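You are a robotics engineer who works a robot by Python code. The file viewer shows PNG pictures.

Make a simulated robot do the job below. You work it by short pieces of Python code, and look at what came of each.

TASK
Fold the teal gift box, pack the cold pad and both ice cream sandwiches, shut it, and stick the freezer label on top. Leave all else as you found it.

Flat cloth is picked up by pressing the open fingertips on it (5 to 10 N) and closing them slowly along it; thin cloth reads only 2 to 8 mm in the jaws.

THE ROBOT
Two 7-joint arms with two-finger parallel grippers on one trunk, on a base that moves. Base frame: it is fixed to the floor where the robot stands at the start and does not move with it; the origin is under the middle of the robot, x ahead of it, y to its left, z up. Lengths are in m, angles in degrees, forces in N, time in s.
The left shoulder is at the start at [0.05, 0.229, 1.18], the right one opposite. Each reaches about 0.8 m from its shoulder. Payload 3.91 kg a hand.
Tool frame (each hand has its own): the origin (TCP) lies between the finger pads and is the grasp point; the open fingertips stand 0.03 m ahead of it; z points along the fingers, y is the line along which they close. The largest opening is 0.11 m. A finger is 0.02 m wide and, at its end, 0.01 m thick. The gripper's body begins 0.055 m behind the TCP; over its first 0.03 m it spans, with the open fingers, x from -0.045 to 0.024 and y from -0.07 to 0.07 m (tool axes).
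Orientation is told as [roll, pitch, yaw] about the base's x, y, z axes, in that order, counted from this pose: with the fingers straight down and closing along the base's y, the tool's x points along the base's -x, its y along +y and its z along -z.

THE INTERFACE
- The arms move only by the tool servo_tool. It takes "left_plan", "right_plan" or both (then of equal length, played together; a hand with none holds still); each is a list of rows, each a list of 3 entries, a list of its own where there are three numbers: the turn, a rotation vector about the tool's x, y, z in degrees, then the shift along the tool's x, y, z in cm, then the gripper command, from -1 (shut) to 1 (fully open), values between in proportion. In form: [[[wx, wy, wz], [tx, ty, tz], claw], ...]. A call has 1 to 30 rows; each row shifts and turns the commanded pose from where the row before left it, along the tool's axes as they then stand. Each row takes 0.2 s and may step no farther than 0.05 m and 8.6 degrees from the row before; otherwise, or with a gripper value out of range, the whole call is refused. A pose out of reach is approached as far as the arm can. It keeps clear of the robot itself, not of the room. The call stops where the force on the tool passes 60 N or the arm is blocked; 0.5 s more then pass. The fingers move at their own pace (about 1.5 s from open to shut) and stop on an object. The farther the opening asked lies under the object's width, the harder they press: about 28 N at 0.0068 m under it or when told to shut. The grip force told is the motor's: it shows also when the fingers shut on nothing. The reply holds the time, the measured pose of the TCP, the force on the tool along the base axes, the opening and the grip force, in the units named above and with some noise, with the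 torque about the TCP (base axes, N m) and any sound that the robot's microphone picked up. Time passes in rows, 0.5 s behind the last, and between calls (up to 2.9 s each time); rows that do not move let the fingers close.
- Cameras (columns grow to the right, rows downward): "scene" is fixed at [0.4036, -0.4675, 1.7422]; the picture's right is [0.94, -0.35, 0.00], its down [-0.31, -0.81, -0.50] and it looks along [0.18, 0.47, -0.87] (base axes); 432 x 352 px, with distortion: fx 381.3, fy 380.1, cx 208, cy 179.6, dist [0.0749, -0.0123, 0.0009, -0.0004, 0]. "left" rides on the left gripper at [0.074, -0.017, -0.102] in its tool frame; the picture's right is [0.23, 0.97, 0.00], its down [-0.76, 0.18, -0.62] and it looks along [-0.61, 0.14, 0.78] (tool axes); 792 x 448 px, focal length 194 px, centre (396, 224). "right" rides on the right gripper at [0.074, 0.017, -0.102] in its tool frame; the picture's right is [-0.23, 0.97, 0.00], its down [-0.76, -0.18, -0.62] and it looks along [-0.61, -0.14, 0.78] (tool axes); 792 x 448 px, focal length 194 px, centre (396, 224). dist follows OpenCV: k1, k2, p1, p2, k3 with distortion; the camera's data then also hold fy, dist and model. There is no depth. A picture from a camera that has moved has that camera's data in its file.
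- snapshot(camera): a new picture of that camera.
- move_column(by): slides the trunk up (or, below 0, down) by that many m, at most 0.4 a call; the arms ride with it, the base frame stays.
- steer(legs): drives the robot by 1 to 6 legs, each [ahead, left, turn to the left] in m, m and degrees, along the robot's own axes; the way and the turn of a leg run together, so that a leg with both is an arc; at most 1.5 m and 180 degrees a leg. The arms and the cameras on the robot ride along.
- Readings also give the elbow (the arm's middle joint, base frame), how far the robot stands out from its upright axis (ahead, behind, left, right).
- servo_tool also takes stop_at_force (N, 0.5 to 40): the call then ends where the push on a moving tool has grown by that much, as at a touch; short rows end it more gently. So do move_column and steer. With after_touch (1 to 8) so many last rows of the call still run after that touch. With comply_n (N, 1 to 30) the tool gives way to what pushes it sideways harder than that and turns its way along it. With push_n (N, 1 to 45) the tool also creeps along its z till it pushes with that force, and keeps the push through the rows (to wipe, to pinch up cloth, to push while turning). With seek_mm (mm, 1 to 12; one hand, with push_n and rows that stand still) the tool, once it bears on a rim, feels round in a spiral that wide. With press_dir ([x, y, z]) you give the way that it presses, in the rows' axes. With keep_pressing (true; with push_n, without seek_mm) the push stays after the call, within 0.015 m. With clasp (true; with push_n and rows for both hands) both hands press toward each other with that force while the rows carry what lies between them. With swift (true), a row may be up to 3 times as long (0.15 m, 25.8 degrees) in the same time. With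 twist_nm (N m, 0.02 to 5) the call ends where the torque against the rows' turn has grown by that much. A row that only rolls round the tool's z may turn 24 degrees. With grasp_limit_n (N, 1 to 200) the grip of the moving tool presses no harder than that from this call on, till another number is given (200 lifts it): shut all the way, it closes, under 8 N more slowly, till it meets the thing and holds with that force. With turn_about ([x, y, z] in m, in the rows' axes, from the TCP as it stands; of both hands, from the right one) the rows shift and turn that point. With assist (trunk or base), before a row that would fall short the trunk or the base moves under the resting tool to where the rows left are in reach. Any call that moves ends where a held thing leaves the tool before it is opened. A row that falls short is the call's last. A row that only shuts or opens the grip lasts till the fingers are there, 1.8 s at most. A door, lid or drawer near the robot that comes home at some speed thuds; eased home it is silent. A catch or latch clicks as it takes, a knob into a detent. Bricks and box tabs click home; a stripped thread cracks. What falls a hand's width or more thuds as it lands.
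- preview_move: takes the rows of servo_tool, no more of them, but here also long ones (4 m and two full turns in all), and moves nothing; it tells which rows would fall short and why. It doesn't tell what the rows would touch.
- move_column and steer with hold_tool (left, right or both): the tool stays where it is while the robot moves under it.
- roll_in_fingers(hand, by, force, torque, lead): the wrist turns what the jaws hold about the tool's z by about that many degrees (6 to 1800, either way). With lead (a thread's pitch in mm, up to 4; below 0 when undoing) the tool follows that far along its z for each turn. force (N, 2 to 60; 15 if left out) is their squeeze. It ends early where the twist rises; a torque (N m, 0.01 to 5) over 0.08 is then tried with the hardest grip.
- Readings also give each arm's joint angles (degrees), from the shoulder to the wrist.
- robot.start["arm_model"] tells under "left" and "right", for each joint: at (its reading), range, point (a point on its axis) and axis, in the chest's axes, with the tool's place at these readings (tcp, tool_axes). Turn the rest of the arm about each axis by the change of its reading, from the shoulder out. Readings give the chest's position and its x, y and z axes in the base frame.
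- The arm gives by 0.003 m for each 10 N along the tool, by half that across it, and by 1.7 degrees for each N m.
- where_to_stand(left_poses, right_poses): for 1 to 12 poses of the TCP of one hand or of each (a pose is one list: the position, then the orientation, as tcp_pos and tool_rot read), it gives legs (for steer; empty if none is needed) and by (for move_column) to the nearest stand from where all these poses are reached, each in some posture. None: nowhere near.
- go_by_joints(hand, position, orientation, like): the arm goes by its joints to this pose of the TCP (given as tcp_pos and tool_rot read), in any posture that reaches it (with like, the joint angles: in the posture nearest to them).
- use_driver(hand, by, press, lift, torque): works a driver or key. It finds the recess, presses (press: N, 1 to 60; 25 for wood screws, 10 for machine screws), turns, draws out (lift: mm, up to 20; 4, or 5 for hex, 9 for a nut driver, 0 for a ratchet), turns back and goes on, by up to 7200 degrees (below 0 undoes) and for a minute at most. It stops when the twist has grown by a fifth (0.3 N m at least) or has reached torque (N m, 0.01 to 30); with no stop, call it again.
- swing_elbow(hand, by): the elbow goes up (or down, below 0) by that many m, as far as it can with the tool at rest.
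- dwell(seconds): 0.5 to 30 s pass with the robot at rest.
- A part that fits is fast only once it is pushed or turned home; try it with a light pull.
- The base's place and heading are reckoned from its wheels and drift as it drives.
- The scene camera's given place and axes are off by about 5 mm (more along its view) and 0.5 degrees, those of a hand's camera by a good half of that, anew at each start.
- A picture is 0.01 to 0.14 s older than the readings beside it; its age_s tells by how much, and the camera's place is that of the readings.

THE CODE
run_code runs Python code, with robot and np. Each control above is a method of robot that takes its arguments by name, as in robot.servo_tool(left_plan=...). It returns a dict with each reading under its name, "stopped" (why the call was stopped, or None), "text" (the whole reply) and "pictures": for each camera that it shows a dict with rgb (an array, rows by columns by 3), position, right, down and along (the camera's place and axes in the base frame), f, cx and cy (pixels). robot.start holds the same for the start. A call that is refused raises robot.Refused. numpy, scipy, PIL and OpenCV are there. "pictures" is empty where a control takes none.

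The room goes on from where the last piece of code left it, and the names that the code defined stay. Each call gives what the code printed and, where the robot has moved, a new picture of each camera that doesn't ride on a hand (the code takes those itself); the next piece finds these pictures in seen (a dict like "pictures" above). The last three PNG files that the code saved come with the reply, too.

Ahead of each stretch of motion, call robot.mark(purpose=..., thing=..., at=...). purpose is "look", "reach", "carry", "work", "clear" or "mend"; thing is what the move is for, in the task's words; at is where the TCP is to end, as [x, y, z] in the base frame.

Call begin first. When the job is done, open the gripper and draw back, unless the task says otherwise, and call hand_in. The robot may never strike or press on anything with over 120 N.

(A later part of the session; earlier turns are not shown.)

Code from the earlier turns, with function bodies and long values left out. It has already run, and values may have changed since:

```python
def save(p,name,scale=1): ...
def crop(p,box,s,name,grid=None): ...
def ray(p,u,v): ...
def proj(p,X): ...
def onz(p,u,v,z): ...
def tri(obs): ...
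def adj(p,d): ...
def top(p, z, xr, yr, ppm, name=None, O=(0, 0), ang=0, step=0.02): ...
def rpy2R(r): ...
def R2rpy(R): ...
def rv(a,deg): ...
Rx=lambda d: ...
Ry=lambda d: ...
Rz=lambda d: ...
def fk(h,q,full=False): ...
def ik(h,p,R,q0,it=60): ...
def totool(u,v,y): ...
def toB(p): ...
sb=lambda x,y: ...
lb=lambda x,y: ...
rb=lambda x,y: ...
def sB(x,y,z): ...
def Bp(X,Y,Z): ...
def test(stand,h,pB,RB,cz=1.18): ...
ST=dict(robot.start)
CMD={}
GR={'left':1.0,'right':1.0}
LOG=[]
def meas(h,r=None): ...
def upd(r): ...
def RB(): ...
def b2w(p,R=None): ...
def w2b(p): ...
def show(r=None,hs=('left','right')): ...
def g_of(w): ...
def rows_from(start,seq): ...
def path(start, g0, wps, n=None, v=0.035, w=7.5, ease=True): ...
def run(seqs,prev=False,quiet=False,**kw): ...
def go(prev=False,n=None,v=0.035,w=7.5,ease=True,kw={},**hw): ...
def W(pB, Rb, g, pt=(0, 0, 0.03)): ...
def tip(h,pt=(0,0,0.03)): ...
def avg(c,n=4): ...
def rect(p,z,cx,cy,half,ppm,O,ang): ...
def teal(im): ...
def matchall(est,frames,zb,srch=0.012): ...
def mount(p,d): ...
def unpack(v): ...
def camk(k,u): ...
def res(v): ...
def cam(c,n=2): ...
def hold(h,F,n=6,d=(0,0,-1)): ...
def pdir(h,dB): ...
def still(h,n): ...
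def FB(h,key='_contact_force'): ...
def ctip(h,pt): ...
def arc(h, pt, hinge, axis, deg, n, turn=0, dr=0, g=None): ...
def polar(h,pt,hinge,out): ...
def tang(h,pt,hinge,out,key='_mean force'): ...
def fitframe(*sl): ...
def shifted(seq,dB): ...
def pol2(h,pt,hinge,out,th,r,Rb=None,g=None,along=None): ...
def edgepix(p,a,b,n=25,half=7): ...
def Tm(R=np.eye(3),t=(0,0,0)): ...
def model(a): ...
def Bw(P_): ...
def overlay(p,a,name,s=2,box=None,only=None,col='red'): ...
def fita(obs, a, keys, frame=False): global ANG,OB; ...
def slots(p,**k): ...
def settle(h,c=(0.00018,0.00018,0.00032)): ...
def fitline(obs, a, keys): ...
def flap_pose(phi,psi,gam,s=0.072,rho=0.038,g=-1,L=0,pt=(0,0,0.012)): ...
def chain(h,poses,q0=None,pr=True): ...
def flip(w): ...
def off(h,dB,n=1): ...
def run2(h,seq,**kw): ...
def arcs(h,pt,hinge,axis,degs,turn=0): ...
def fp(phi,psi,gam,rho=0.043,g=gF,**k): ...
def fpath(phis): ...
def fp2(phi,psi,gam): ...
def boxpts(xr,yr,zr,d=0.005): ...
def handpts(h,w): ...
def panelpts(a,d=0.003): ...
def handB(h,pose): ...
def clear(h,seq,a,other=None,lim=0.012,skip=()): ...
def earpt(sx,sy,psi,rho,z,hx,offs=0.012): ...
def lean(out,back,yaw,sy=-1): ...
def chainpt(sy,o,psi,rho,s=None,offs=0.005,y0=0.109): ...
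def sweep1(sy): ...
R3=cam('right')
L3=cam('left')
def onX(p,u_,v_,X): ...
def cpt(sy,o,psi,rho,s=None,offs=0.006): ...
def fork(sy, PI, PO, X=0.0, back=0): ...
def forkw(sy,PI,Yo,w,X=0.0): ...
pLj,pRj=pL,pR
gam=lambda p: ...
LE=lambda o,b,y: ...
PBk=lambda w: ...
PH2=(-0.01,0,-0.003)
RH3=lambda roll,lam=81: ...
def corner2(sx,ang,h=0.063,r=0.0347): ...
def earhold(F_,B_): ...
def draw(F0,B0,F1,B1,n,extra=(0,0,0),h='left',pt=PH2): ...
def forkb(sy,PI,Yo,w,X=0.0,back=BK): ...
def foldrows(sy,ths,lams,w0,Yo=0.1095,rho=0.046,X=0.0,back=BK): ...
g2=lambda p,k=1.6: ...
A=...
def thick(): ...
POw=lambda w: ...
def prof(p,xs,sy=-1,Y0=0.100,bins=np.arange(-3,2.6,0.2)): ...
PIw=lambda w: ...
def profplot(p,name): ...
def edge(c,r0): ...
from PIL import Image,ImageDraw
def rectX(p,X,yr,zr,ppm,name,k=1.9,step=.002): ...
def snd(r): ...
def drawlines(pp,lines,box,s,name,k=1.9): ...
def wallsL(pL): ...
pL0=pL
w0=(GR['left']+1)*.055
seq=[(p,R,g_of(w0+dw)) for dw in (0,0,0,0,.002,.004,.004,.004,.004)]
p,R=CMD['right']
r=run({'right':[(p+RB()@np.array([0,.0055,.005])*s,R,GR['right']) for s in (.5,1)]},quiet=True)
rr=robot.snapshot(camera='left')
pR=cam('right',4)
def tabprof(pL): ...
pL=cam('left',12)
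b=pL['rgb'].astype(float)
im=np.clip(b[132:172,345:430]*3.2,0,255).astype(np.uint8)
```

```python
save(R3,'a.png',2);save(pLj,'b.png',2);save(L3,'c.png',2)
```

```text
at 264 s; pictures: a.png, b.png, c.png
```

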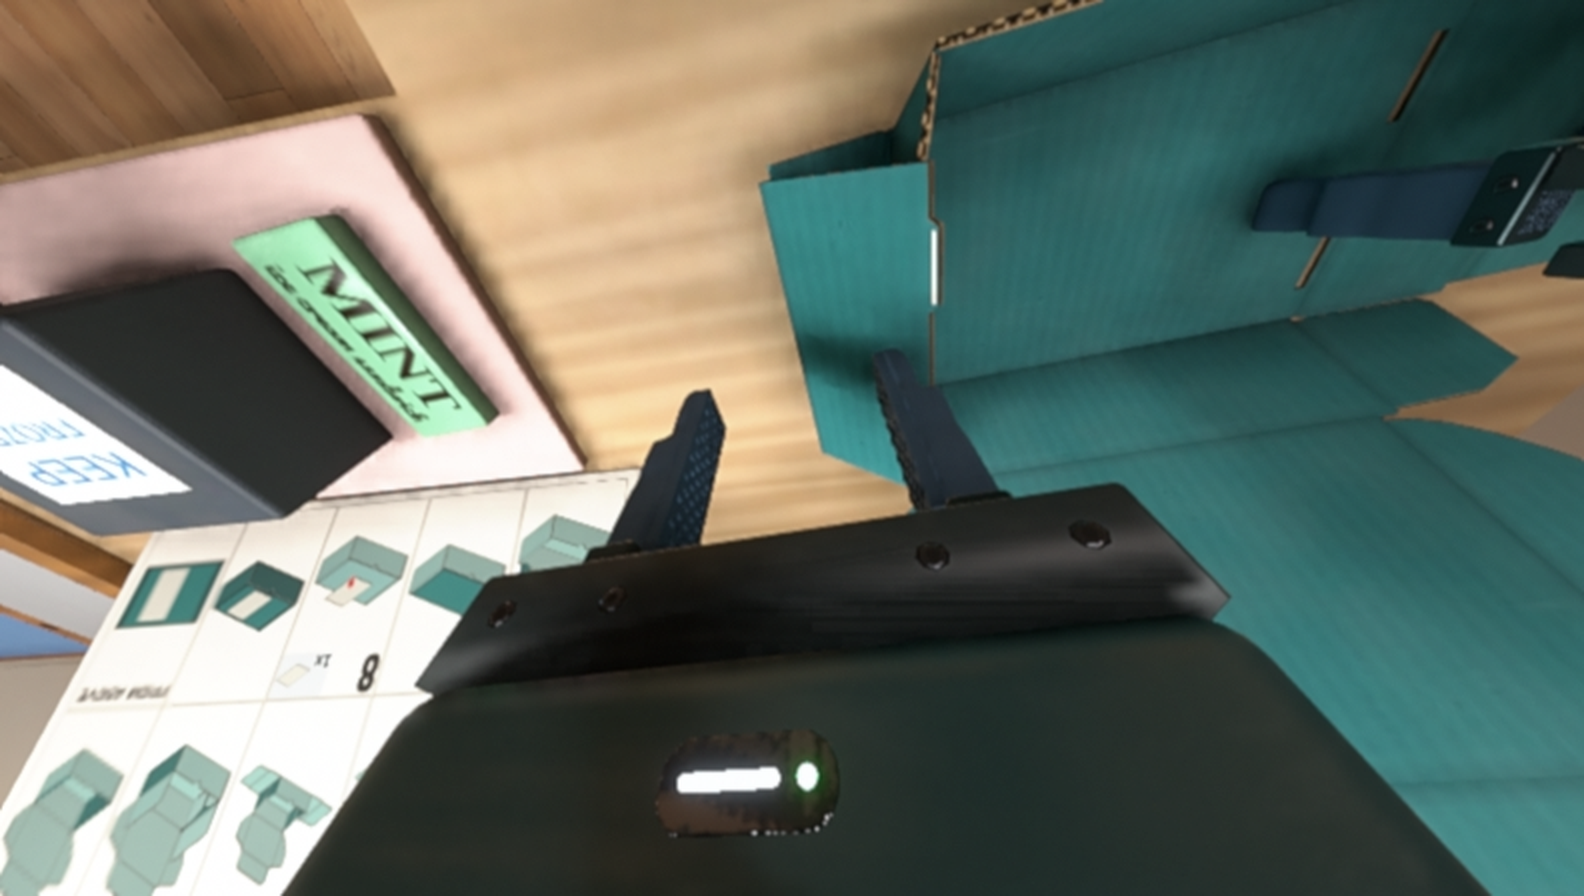

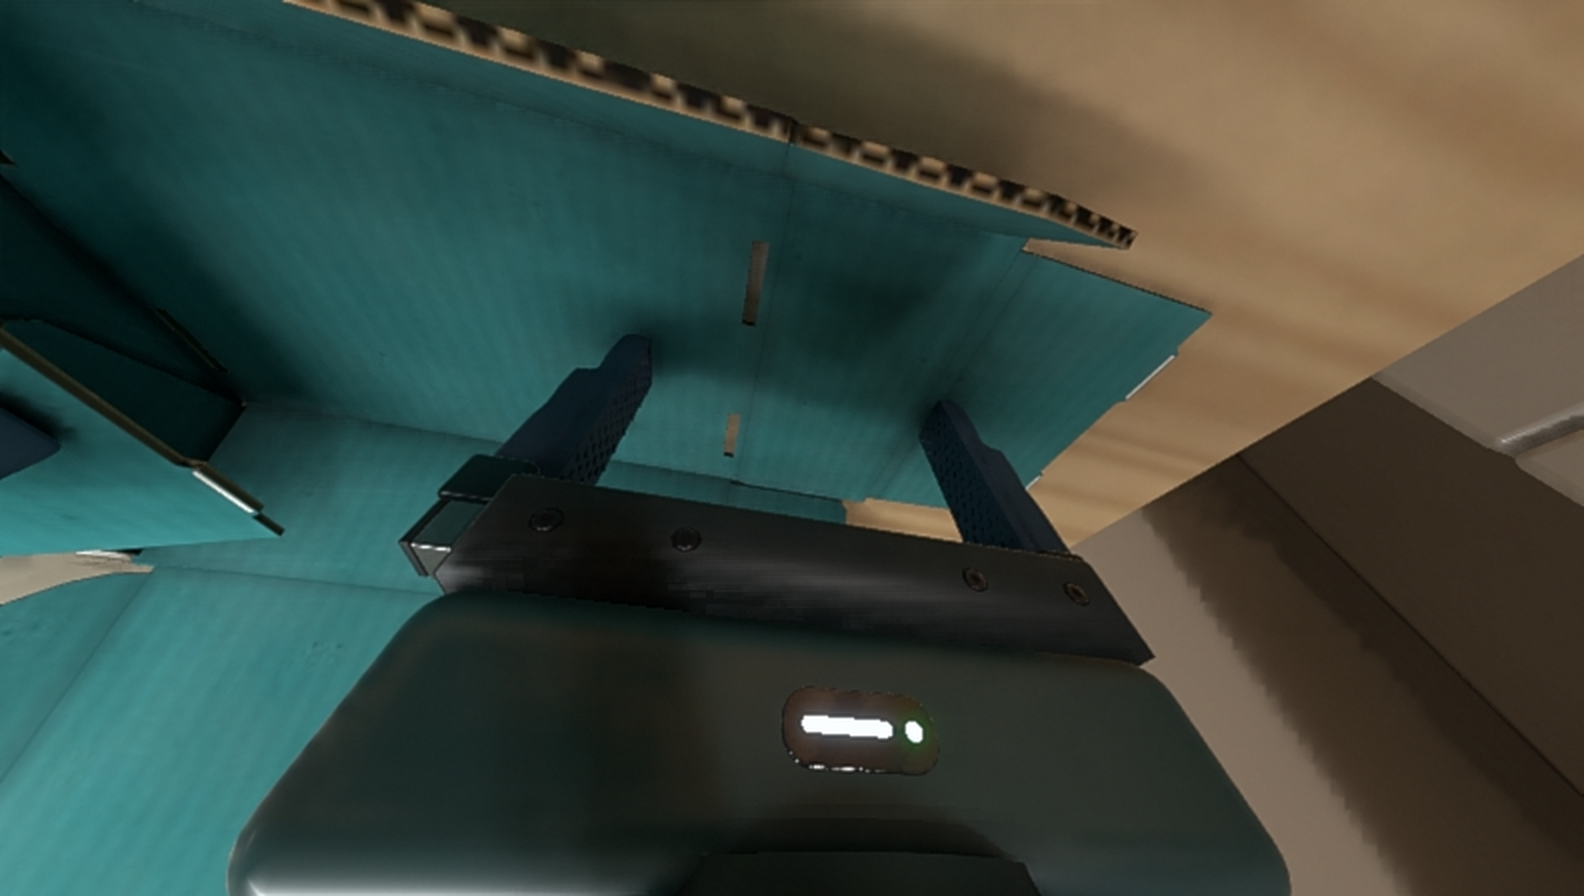

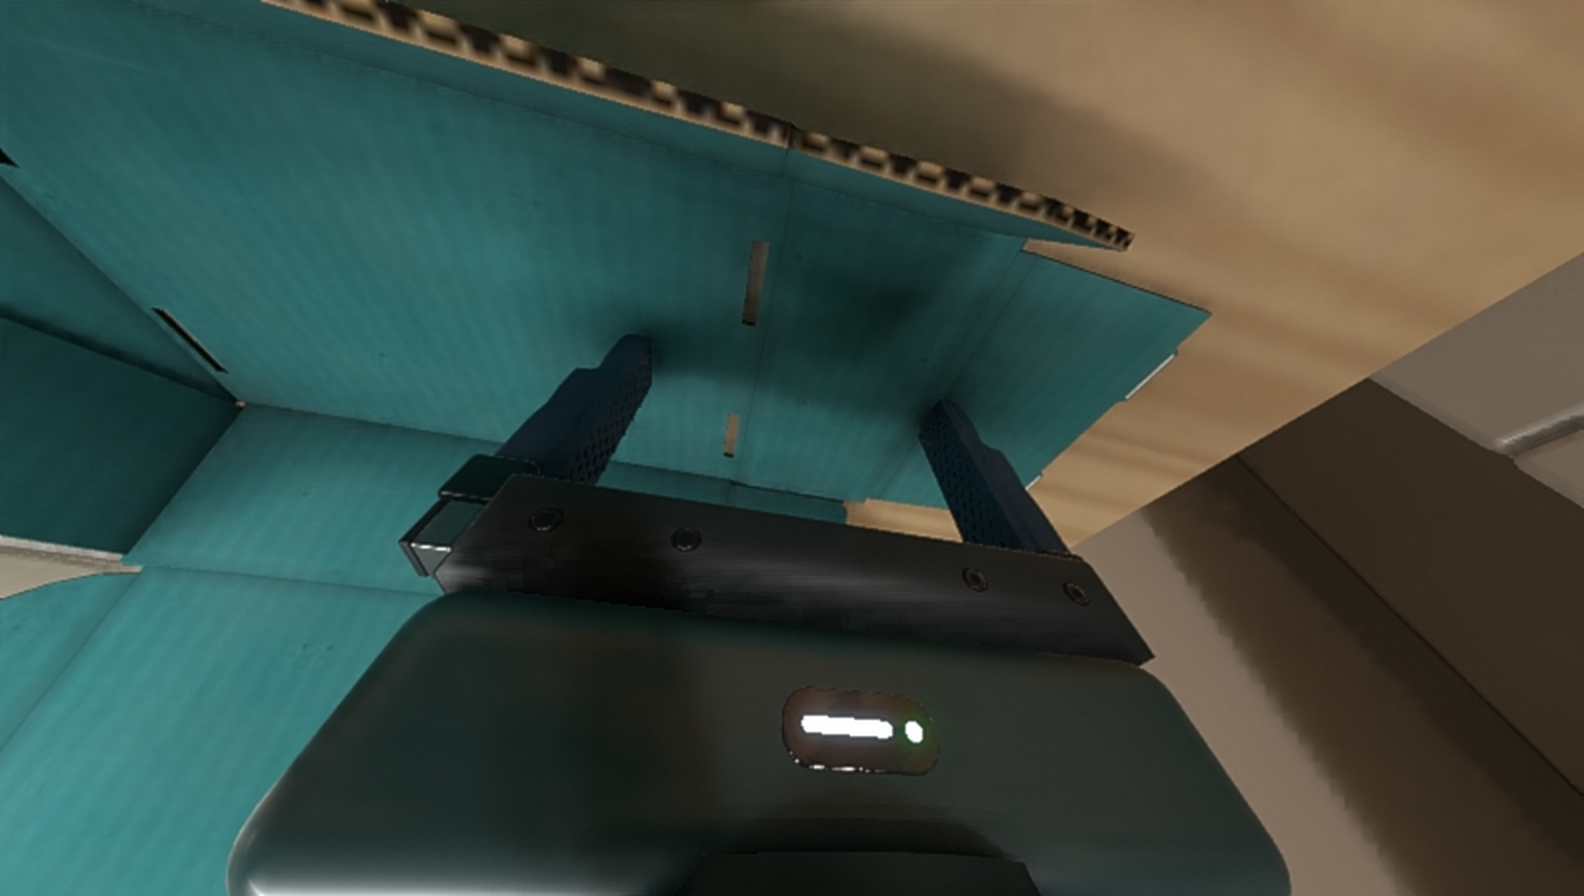

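```python
crop(g2(pLj,1.7),(85,220,150,275),18,'a.png');crop(g2(R3,1.5),(450,95,490,170),14,'b.png');crop(g2(L3,1.9),(355,105,410,175),14,'c.png')
```

```text
at 264 s; pictures: a.png, b.png, c.png
```

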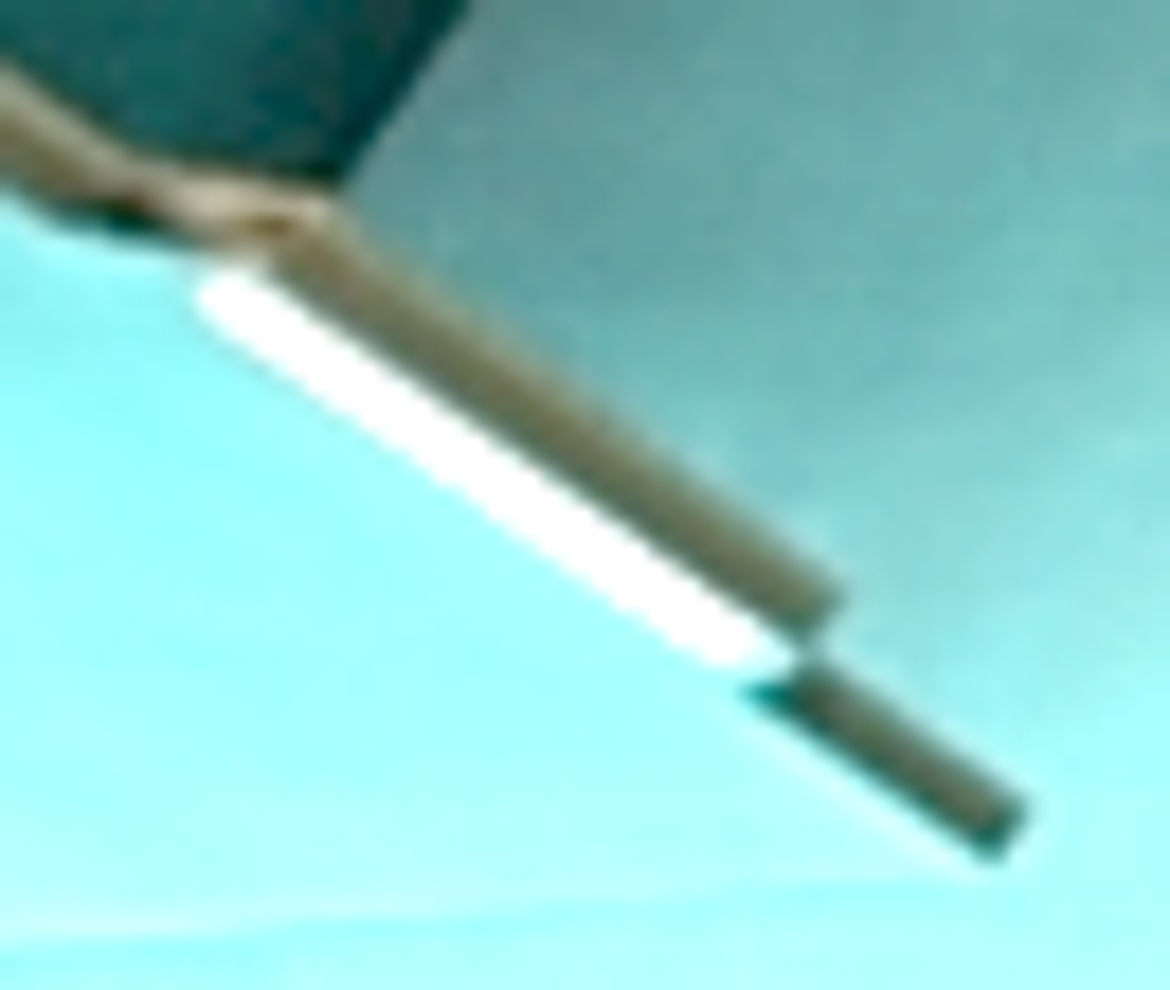

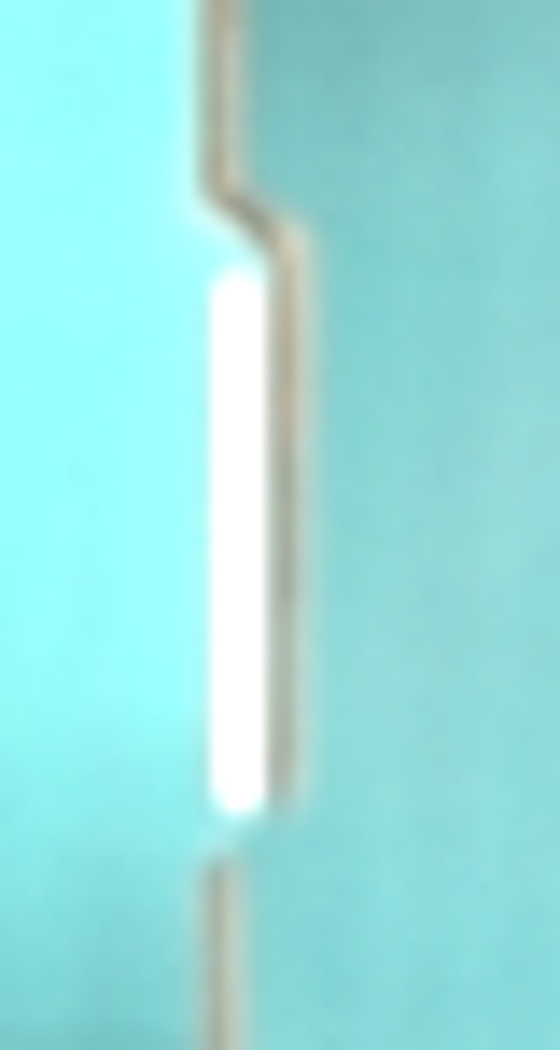

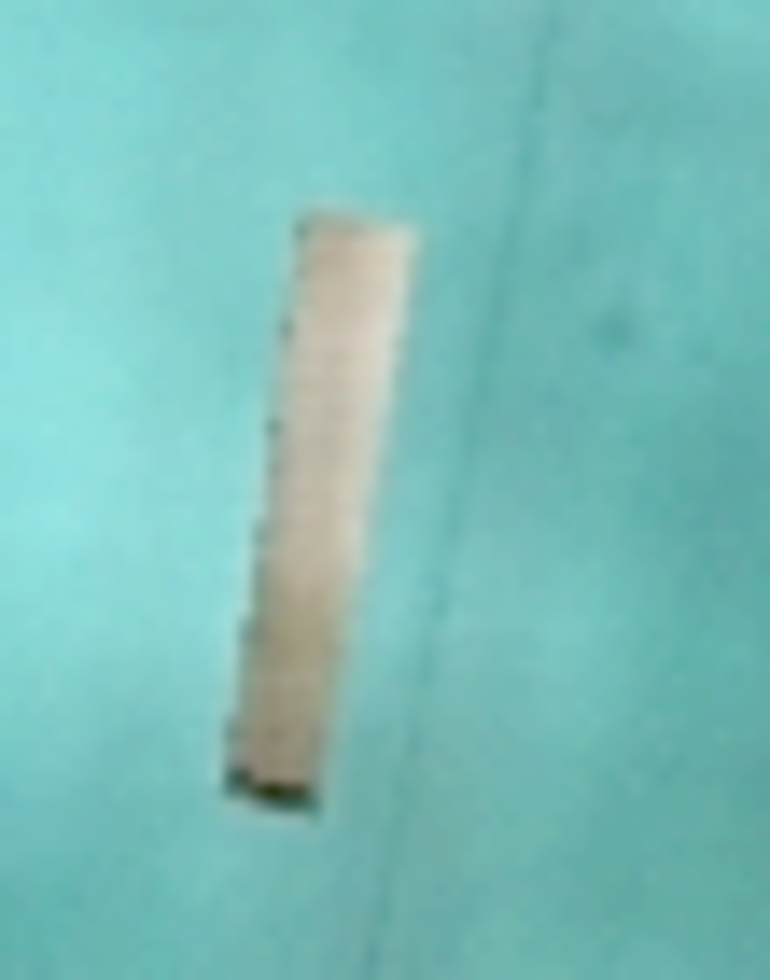

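```python
p,R=CMD['right'];w0=(GR['right']+1)*.055
sR=[(p+R@np.array([0,.003*s,0]),R,g_of(w0-.006*s)) for s in (.5,1,1,1)]
pl,Rl=CMD['left']
sL=[(pl+np.array([0,0,.007*s]),Rl,GR['left']) for s in (0,.3,.7,1)]
r=run({'right':sR,'left':sL},quiet=True);snd(r);thick()
print('L',tip('left',PH2),FB('left'),ST['left_opening'])
pL=cam('left',8);pR=cam('right',4);tabprof(pL)
rectX(pR,-.063,(-.092,-.116),(.062,.082),40000,'a.png');crop(g2(pL,2.2),(345,95,440,175),10,'c.png');save(g2(pL,1.4),'l.png',2)
```

```text
I [ 0.0154 -0.0979  0.016 ] O [-0.0281 -0.1137  0.0718] thick 15.8 PE [-0.0481 -0.1036  0.0747] [-0.69 -1.56 -0.2 ] [ 0.05 -0.04  0.04]
L [0.0013 0.1183 0.071 ] [ 0.44  0.05 -0.2 ] 0.0591
353:-4.2 354:-2.9 355:-2.9 356:-3.2 357:-2.8 358:-3.1 359:-3.3 360:-3.3 361:-2.4 362:-1.1 363:-1.4 364:-2.0 365:-1.9 366:-2.2 367:-1.3 368:-1.5 369:-1.8 370:-1.9 371:-2.0 372:-1.2 373:-1.4 374:-1.7 375:3.8 376:3.5 377:3.4 378:3.2 379:2.0 380:-2.2 381:-2.4 382:-2.3 383:-2.8 384:-1.9 385:-2.1 386:-2.4 387:-2.4 388:-2.1 389:-2.0 390:-2.2 391:2.2 392:1.9 393:-1.8 394:-2.0 395:-1.9 396:2.1 397:2.0 398:-1.7 399:-2.1 400:-2.4 401:-1.9 402:-1.8 403:-1.3 404:-0.9 405:-1.9 406:-1.9 407:-3.1 408:-1.5 409:-1.4 410:-1.9 411:-2.2 412:-1.4 413:0.5 414:-1.6 415:-2.0 416:3.6 417:3.3 418:3.1 419:3.0 420:-1.8 421:-2.1
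at 265 s; pictures: scene, a.png, c.png, l.png
```

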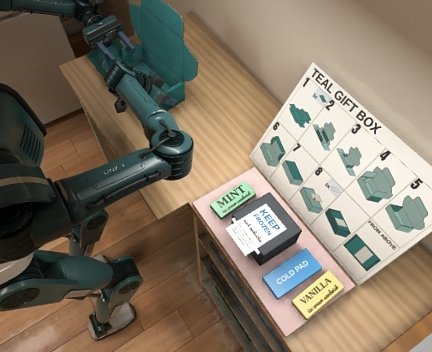

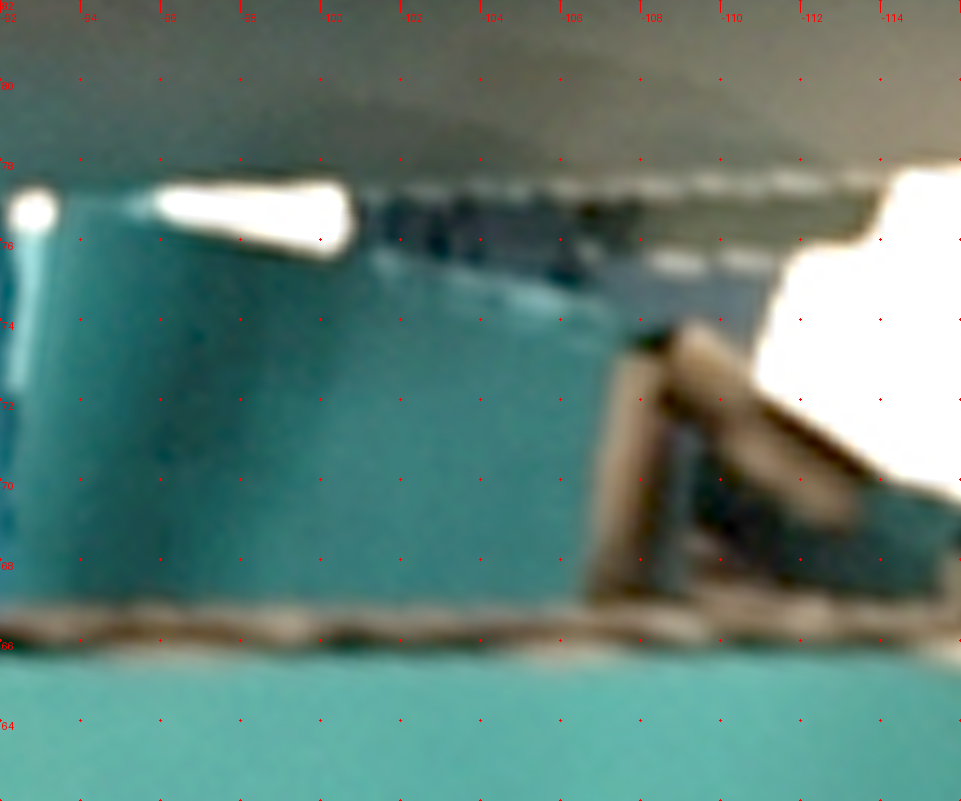

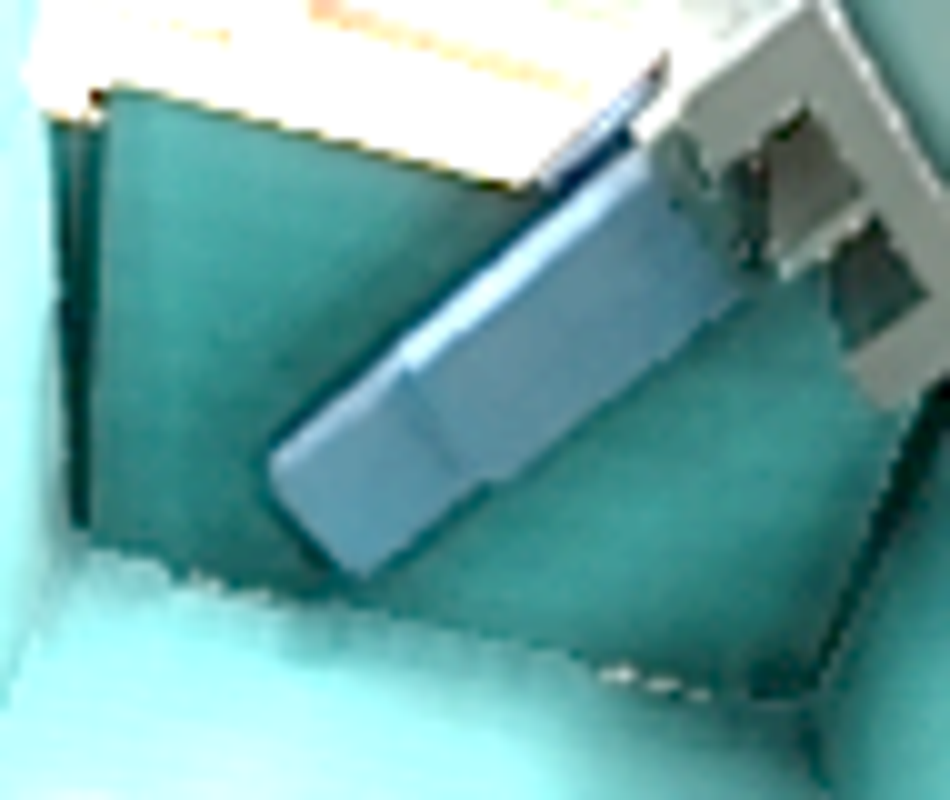

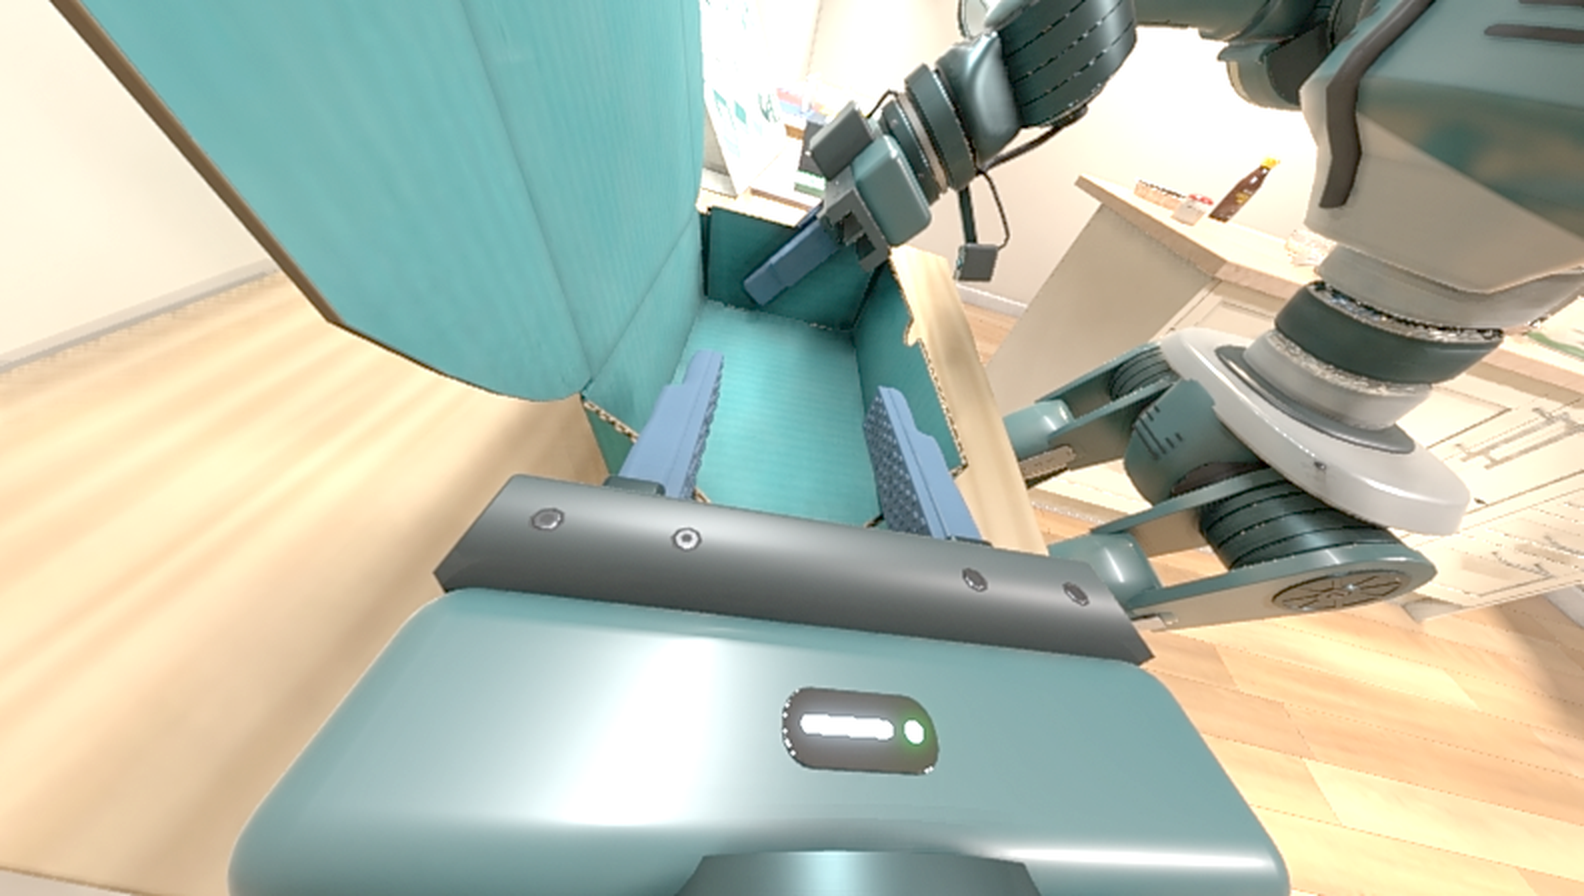

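```python
A.update(F=84,B=84,sR=50,iR=127)
overlay(g2(pL,1.5),A,'o.png',s=5,box=(270,85,500,280),only=['base','F','B','eFL','eBL','iR'])
crop(g2(pL,1.5),(270,85,500,280),5,'c.png',grid=10)
```

```text
at 265 s; pictures: o.png, c.png
```

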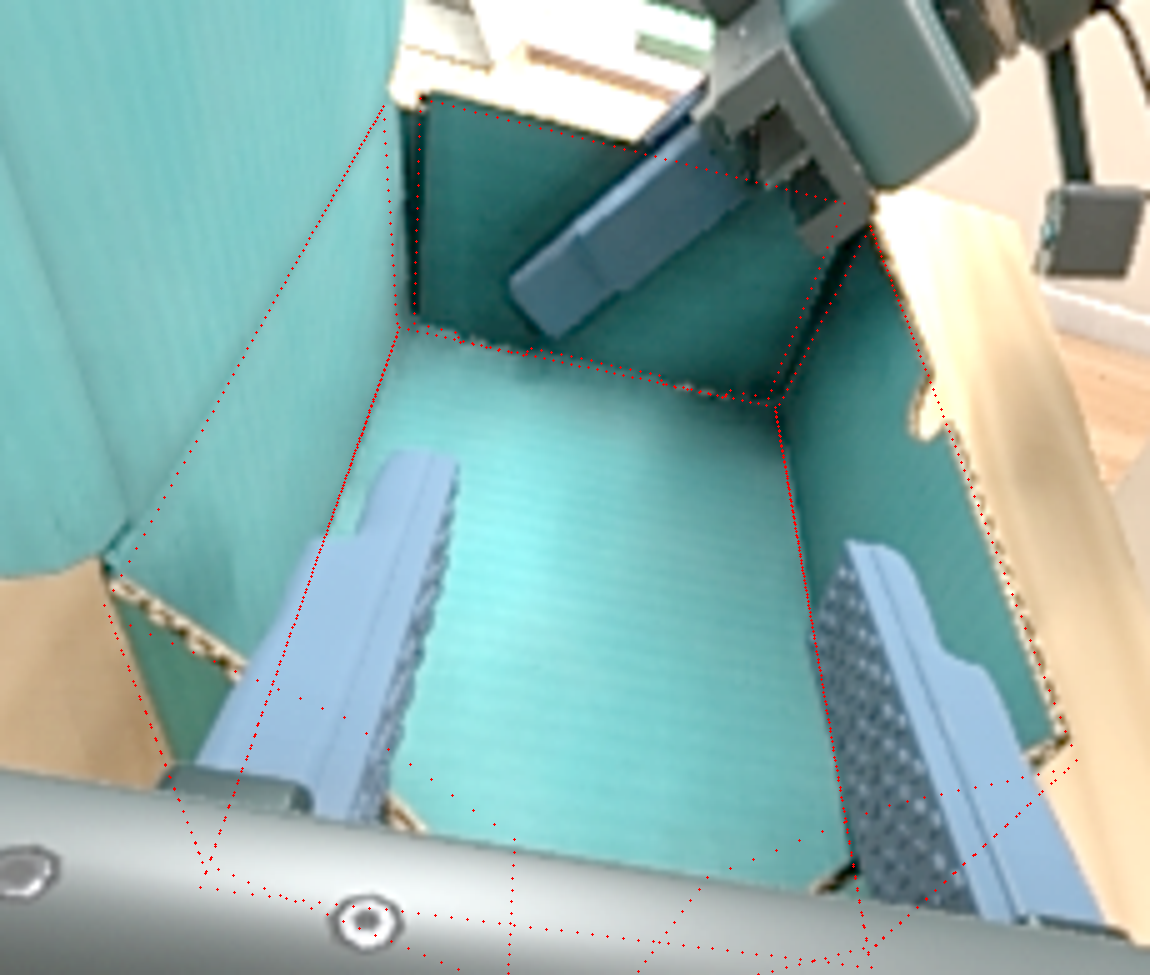

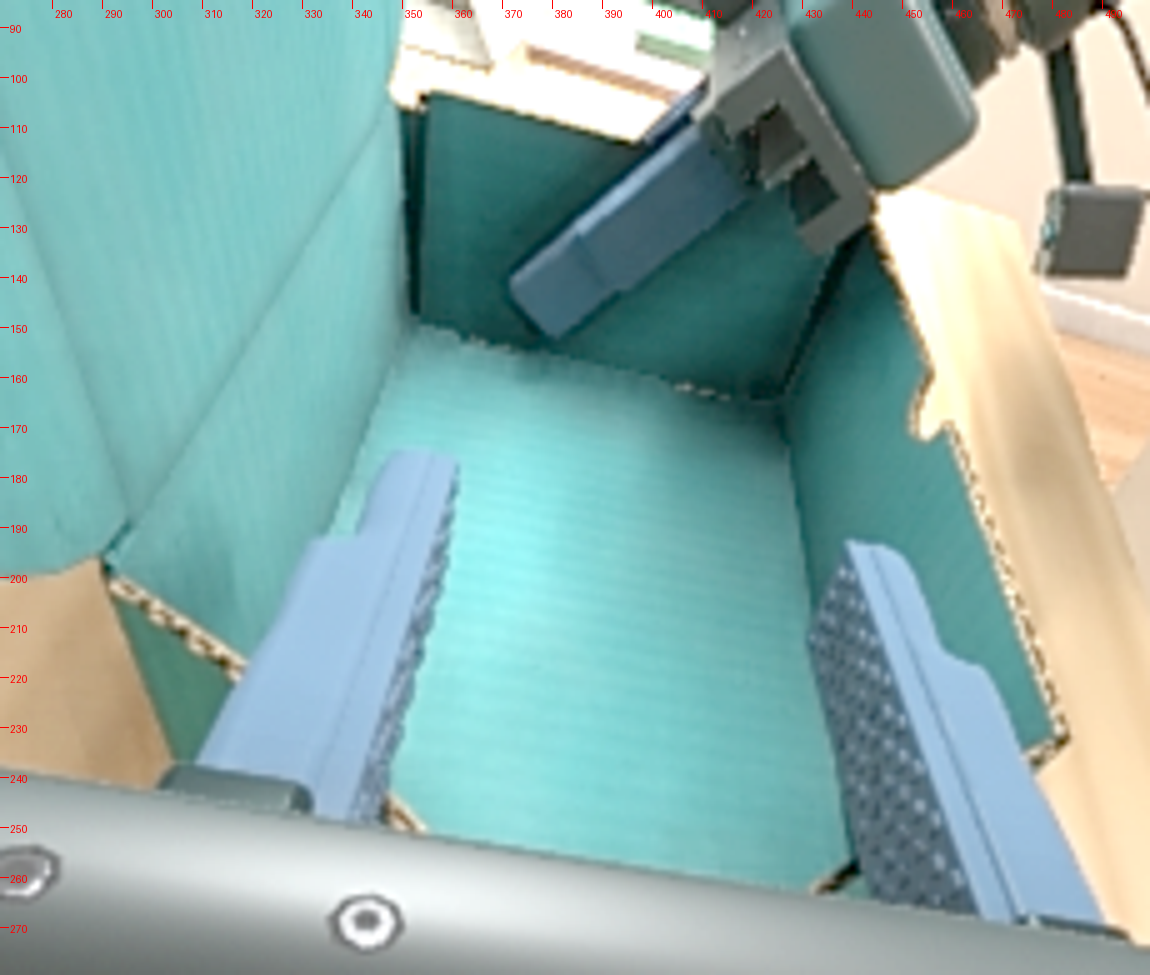

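```python
CMD['left']=meas('left')
p,R=CMD['left'];w0=(GR['left']+1)*.055
dz=[.003,.006,.007,.007,.007,.007,.007,.007,.007];dw=[0,0,0,0,.002,.0045,.007,.007,.007]
seq=[(p-np.array([0,0,a]),R,g_of(w0-b)) for a,b in zip(dz,dw)]
r=run({'left':seq},quiet=True,push_n=12,press_dir=pdir('left',(0,0,-1)),keep_pressing=True);snd(r)
print('L',tip('left',PH2),FB('left'),ST['left_opening']);thick()
pL=cam('left',4);pR=cam('right',4)
rectX(pR,-.063,(-.092,-.120),(.062,.084),35000,'a.png');crop(g2(pL,1.7),(270,85,500,280),5,'c.png',grid=10)
```

```text
L [0.0009 0.1189 0.0651] [ 0.12  1.45 10.5 ] 0.0514
I [ 0.015  -0.0978  0.0165] O [-0.0287 -0.1134  0.072 ] thick 15.6 PE [-0.0487 -0.1035  0.0749] [-0.35  1.63 -0.3 ] [ 0.06 -0.    0.01]
at 267 s; pictures: scene, a.png, c.png
```

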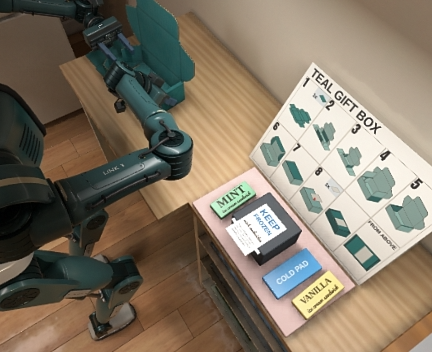

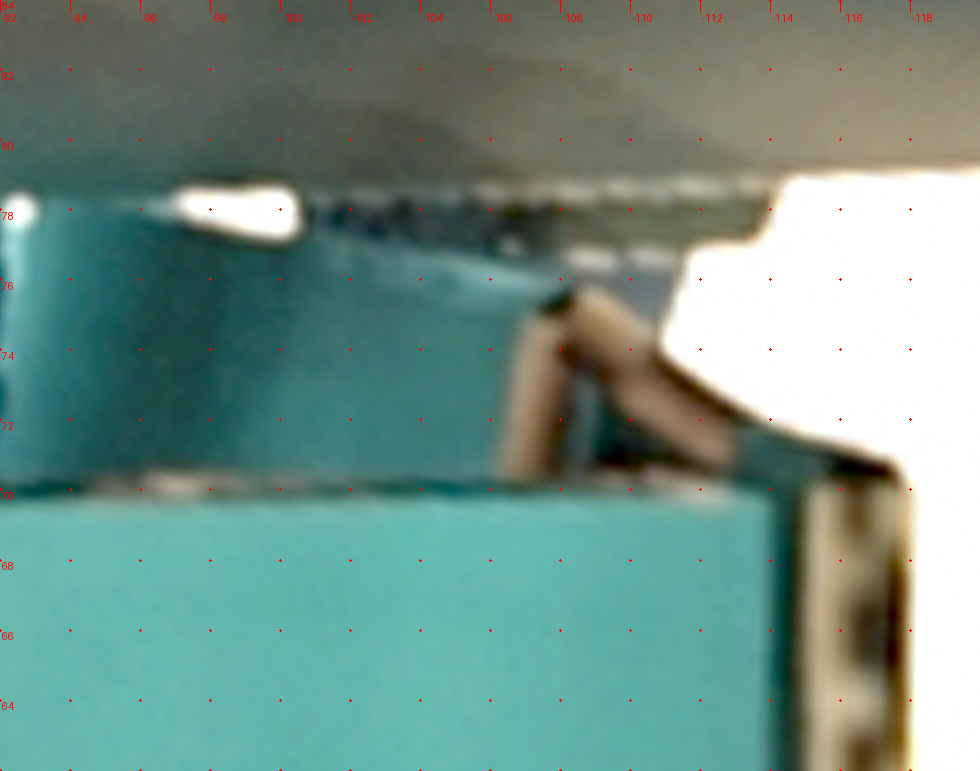

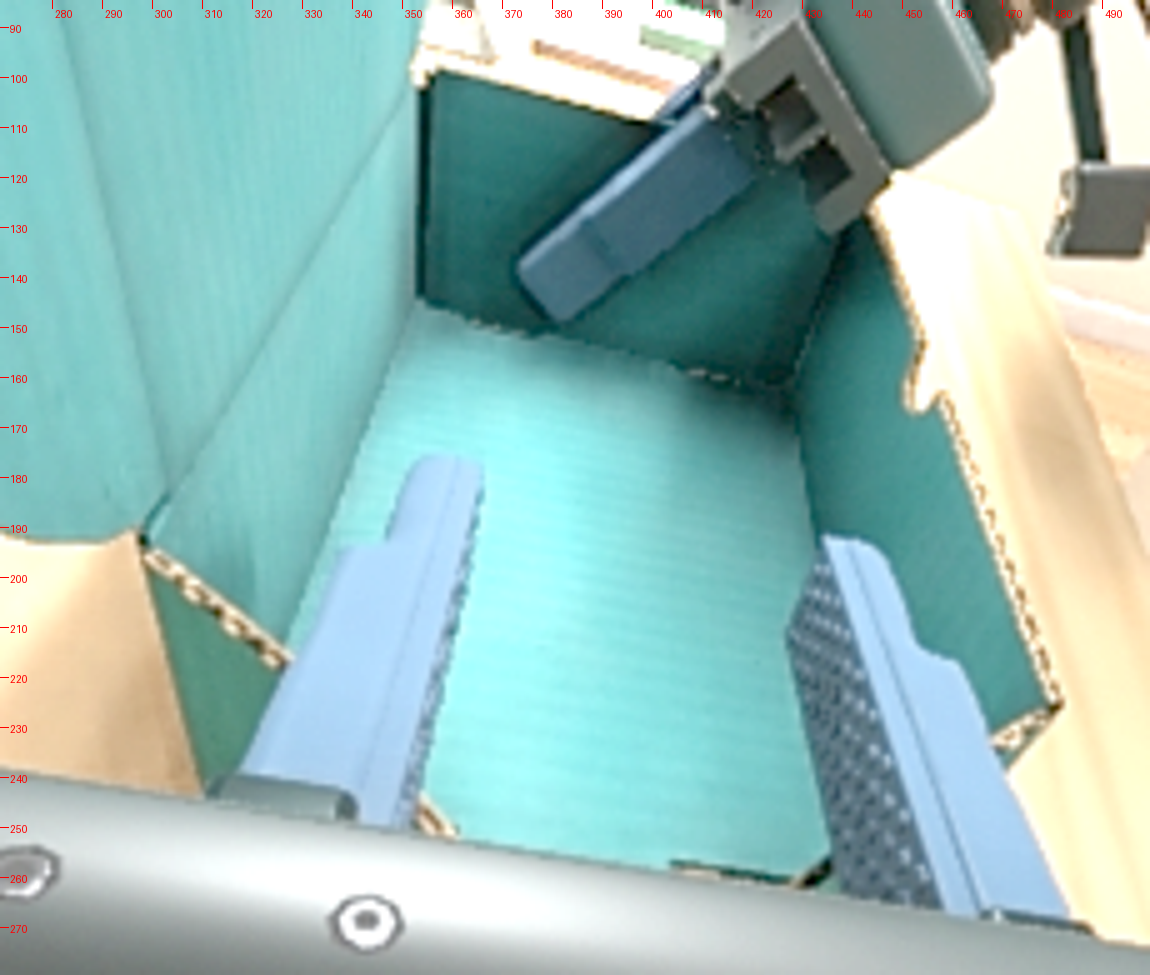

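```python
CMD['right']=meas('right');p,R=CMD['right']
robot.mark(purpose='work',thing='teal gift box: right wall tabs',at=[float(x) for x in p+np.array([0,0,-.006])])
sR=[(p+R@np.array([0,-.003*s,0]),R,-1) for s in (.5,1,1,1)]
r=run({'right':sR},quiet=True,grasp_limit_n=7);snd(r);thick();print(ST['right_opening'],ST['right_gripper_force'])
pR=cam('right',3);rectX(pR,-.063,(-.092,-.120),(.062,.084),35000,'a.png')
r=run2('right',still('right',8),quiet=True,push_n=24,press_dir=pdir('right',(0,0,-1)));snd(r);thick();print(ST['right_opening'],ST['right_gripper_force'])
print('L',tip('left',PH2),FB('left'),ST['left_opening'])
pL=cam('left',4);pR=cam('right',4)
rectX(pR,-.063,(-.092,-.120),(.062,.084),35000,'b.png');crop(g2(pL,2.2),(345,95,440,175),10,'c.png')
```

```text
I [ 0.0138 -0.1053  0.0187] O [-0.0293 -0.1123  0.0742] thick 7.0 PE [-0.0495 -0.1072  0.0773] [-1.71 -1.71  1.5 ] [0.18 0.09 0.2 ]
0.0092 7.3
I [ 0.0152 -0.1047  0.0106] O [-0.0279 -0.1126  0.0661] thick 7.9 PE [-0.048  -0.1071  0.0693] [-1.46 -5.32 23.1 ] [0.37 0.64 0.25]
0.0099 8.7
L [-0.0001  0.1189  0.0648] [ 3.68  0.97 12.2 ] 0.0514
at 271 s; pictures: scene, a.png, b.png, c.png
```

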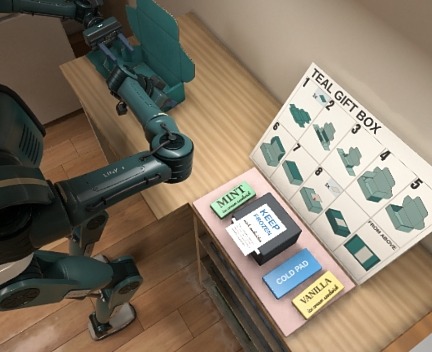

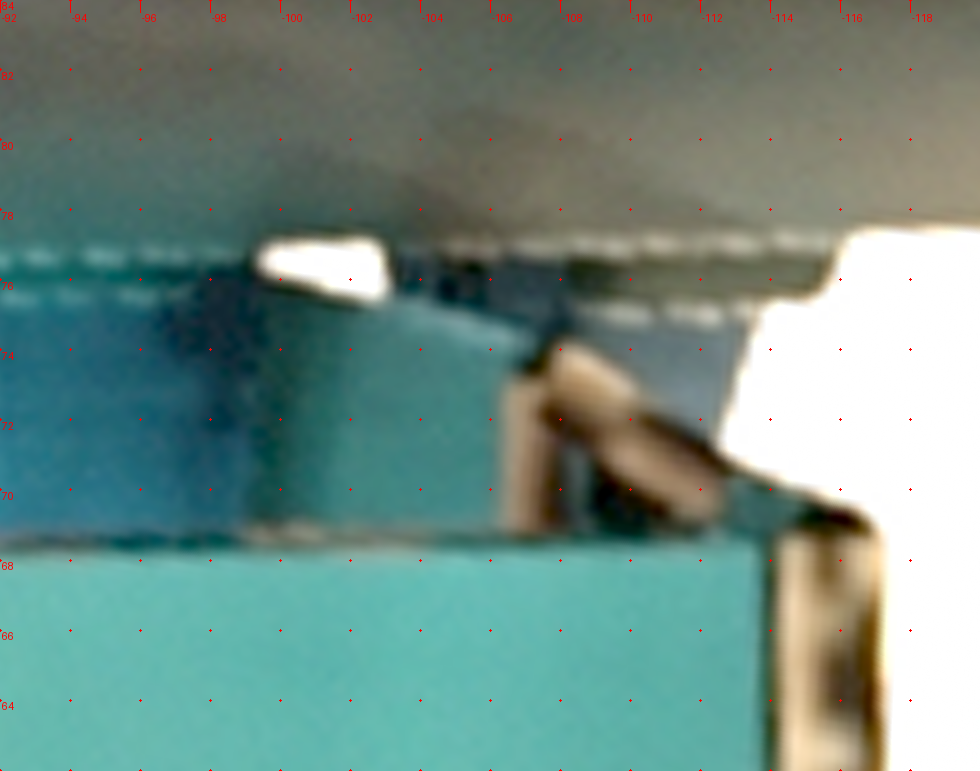

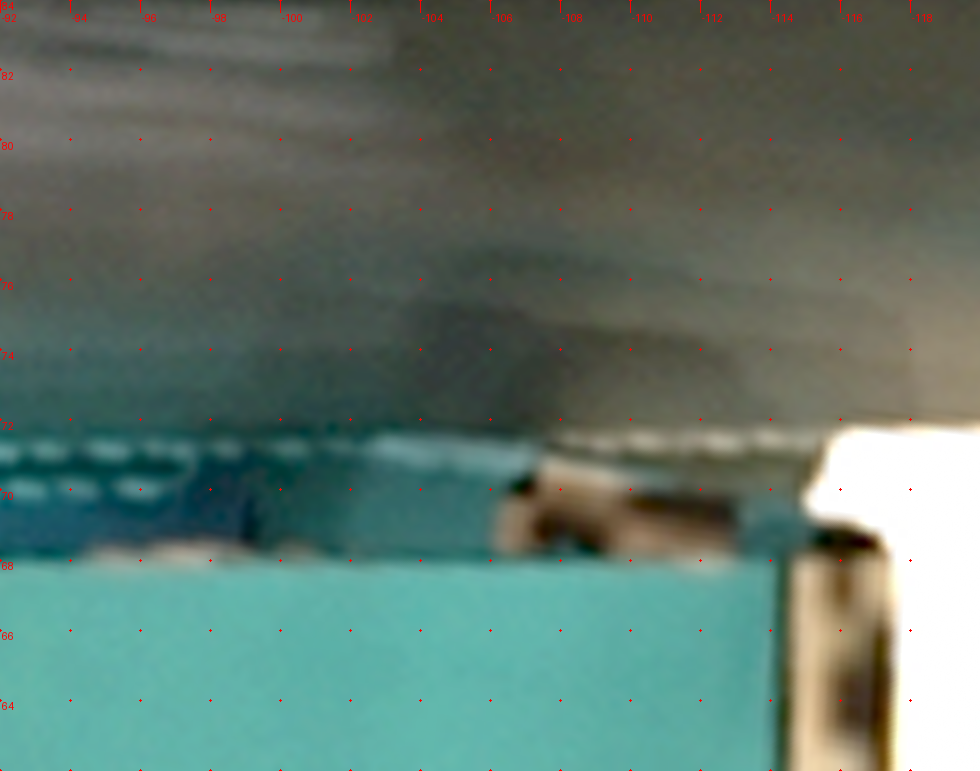

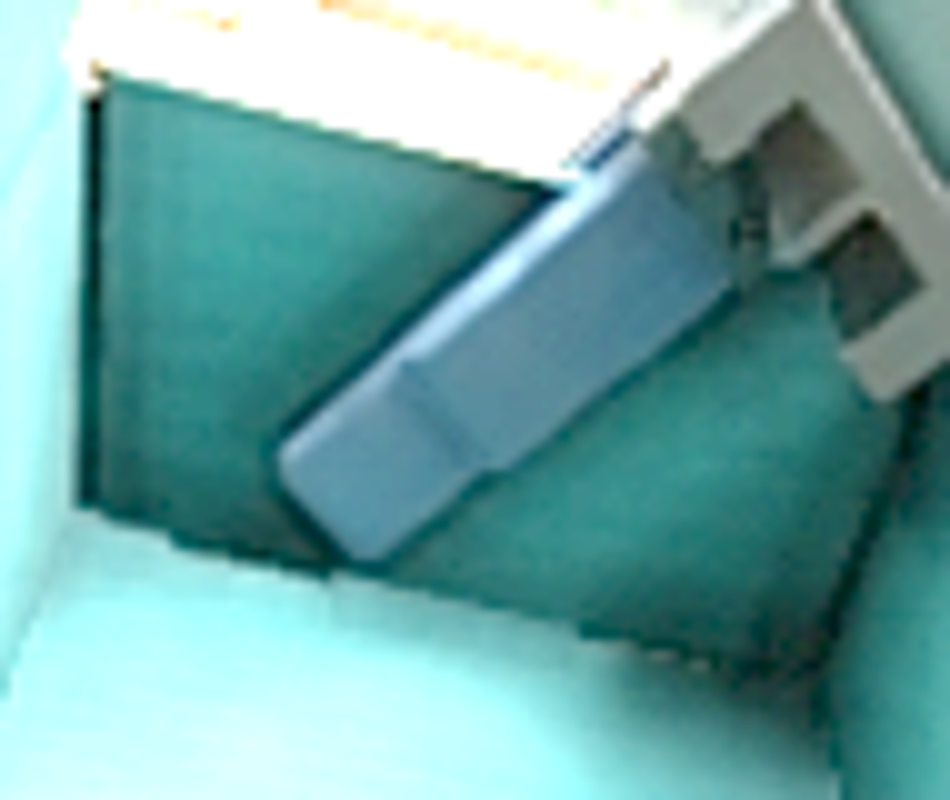

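```python
print(r['text'][-420:])
r=run2('right',still('right',7),quiet=True,push_n=36,press_dir=pdir('right',(0,0,-1)));snd(r);thick();print(ST['right_opening'],ST['right_gripper_force'])
print('L',tip('left',PH2),FB('left'),ST['left_opening'])
print([k for k in r if k not in LOG[-3]])
pL=cam('left',4);pR=cam('right',4)
rectX(pR,-.063,(-.092,-.120),(.062,.084),35000,'b.png');crop(g2(pL,2.2),(345,95,440,175),10,'c.png')
```

```text
t angles: [77.0, 0.7, -98.6, 87.3, -140.9, 78.6, -91.5]
right_elbow: [0.4799, -0.0405, 1.1029]
right joints allow a turn about the tool's z of: [280.0, -110.0]
trunk travel left (down, up): [-0.395, 0.108]
robot x, y, heading: [0.0886, 0.0886, 12.2]
stands out: [0.52, 0.295, 0.563, 0.295]
chest position: [0.0907, 0.0879, 1.1754]
chest axes: [[0.9768, 0.2141, 0.0024], [-0.2141, 0.9768, 0.0014], [-0.002, -0.0018, 1.0]]
I [ 0.0139 -0.1066  0.0092] O [-0.0283 -0.1145  0.0654] thick 7.9 PE [-0.0484 -0.109   0.069 ] [-2.   -5.34 36.3 ] [0.21 1.34 0.05]
0.0098 8.2
L [-0.0005  0.119   0.0647] [ 2.4   1.56 12.2 ] 0.0517
['pictures']
at 273 s; pictures: scene, b.png, c.png
```

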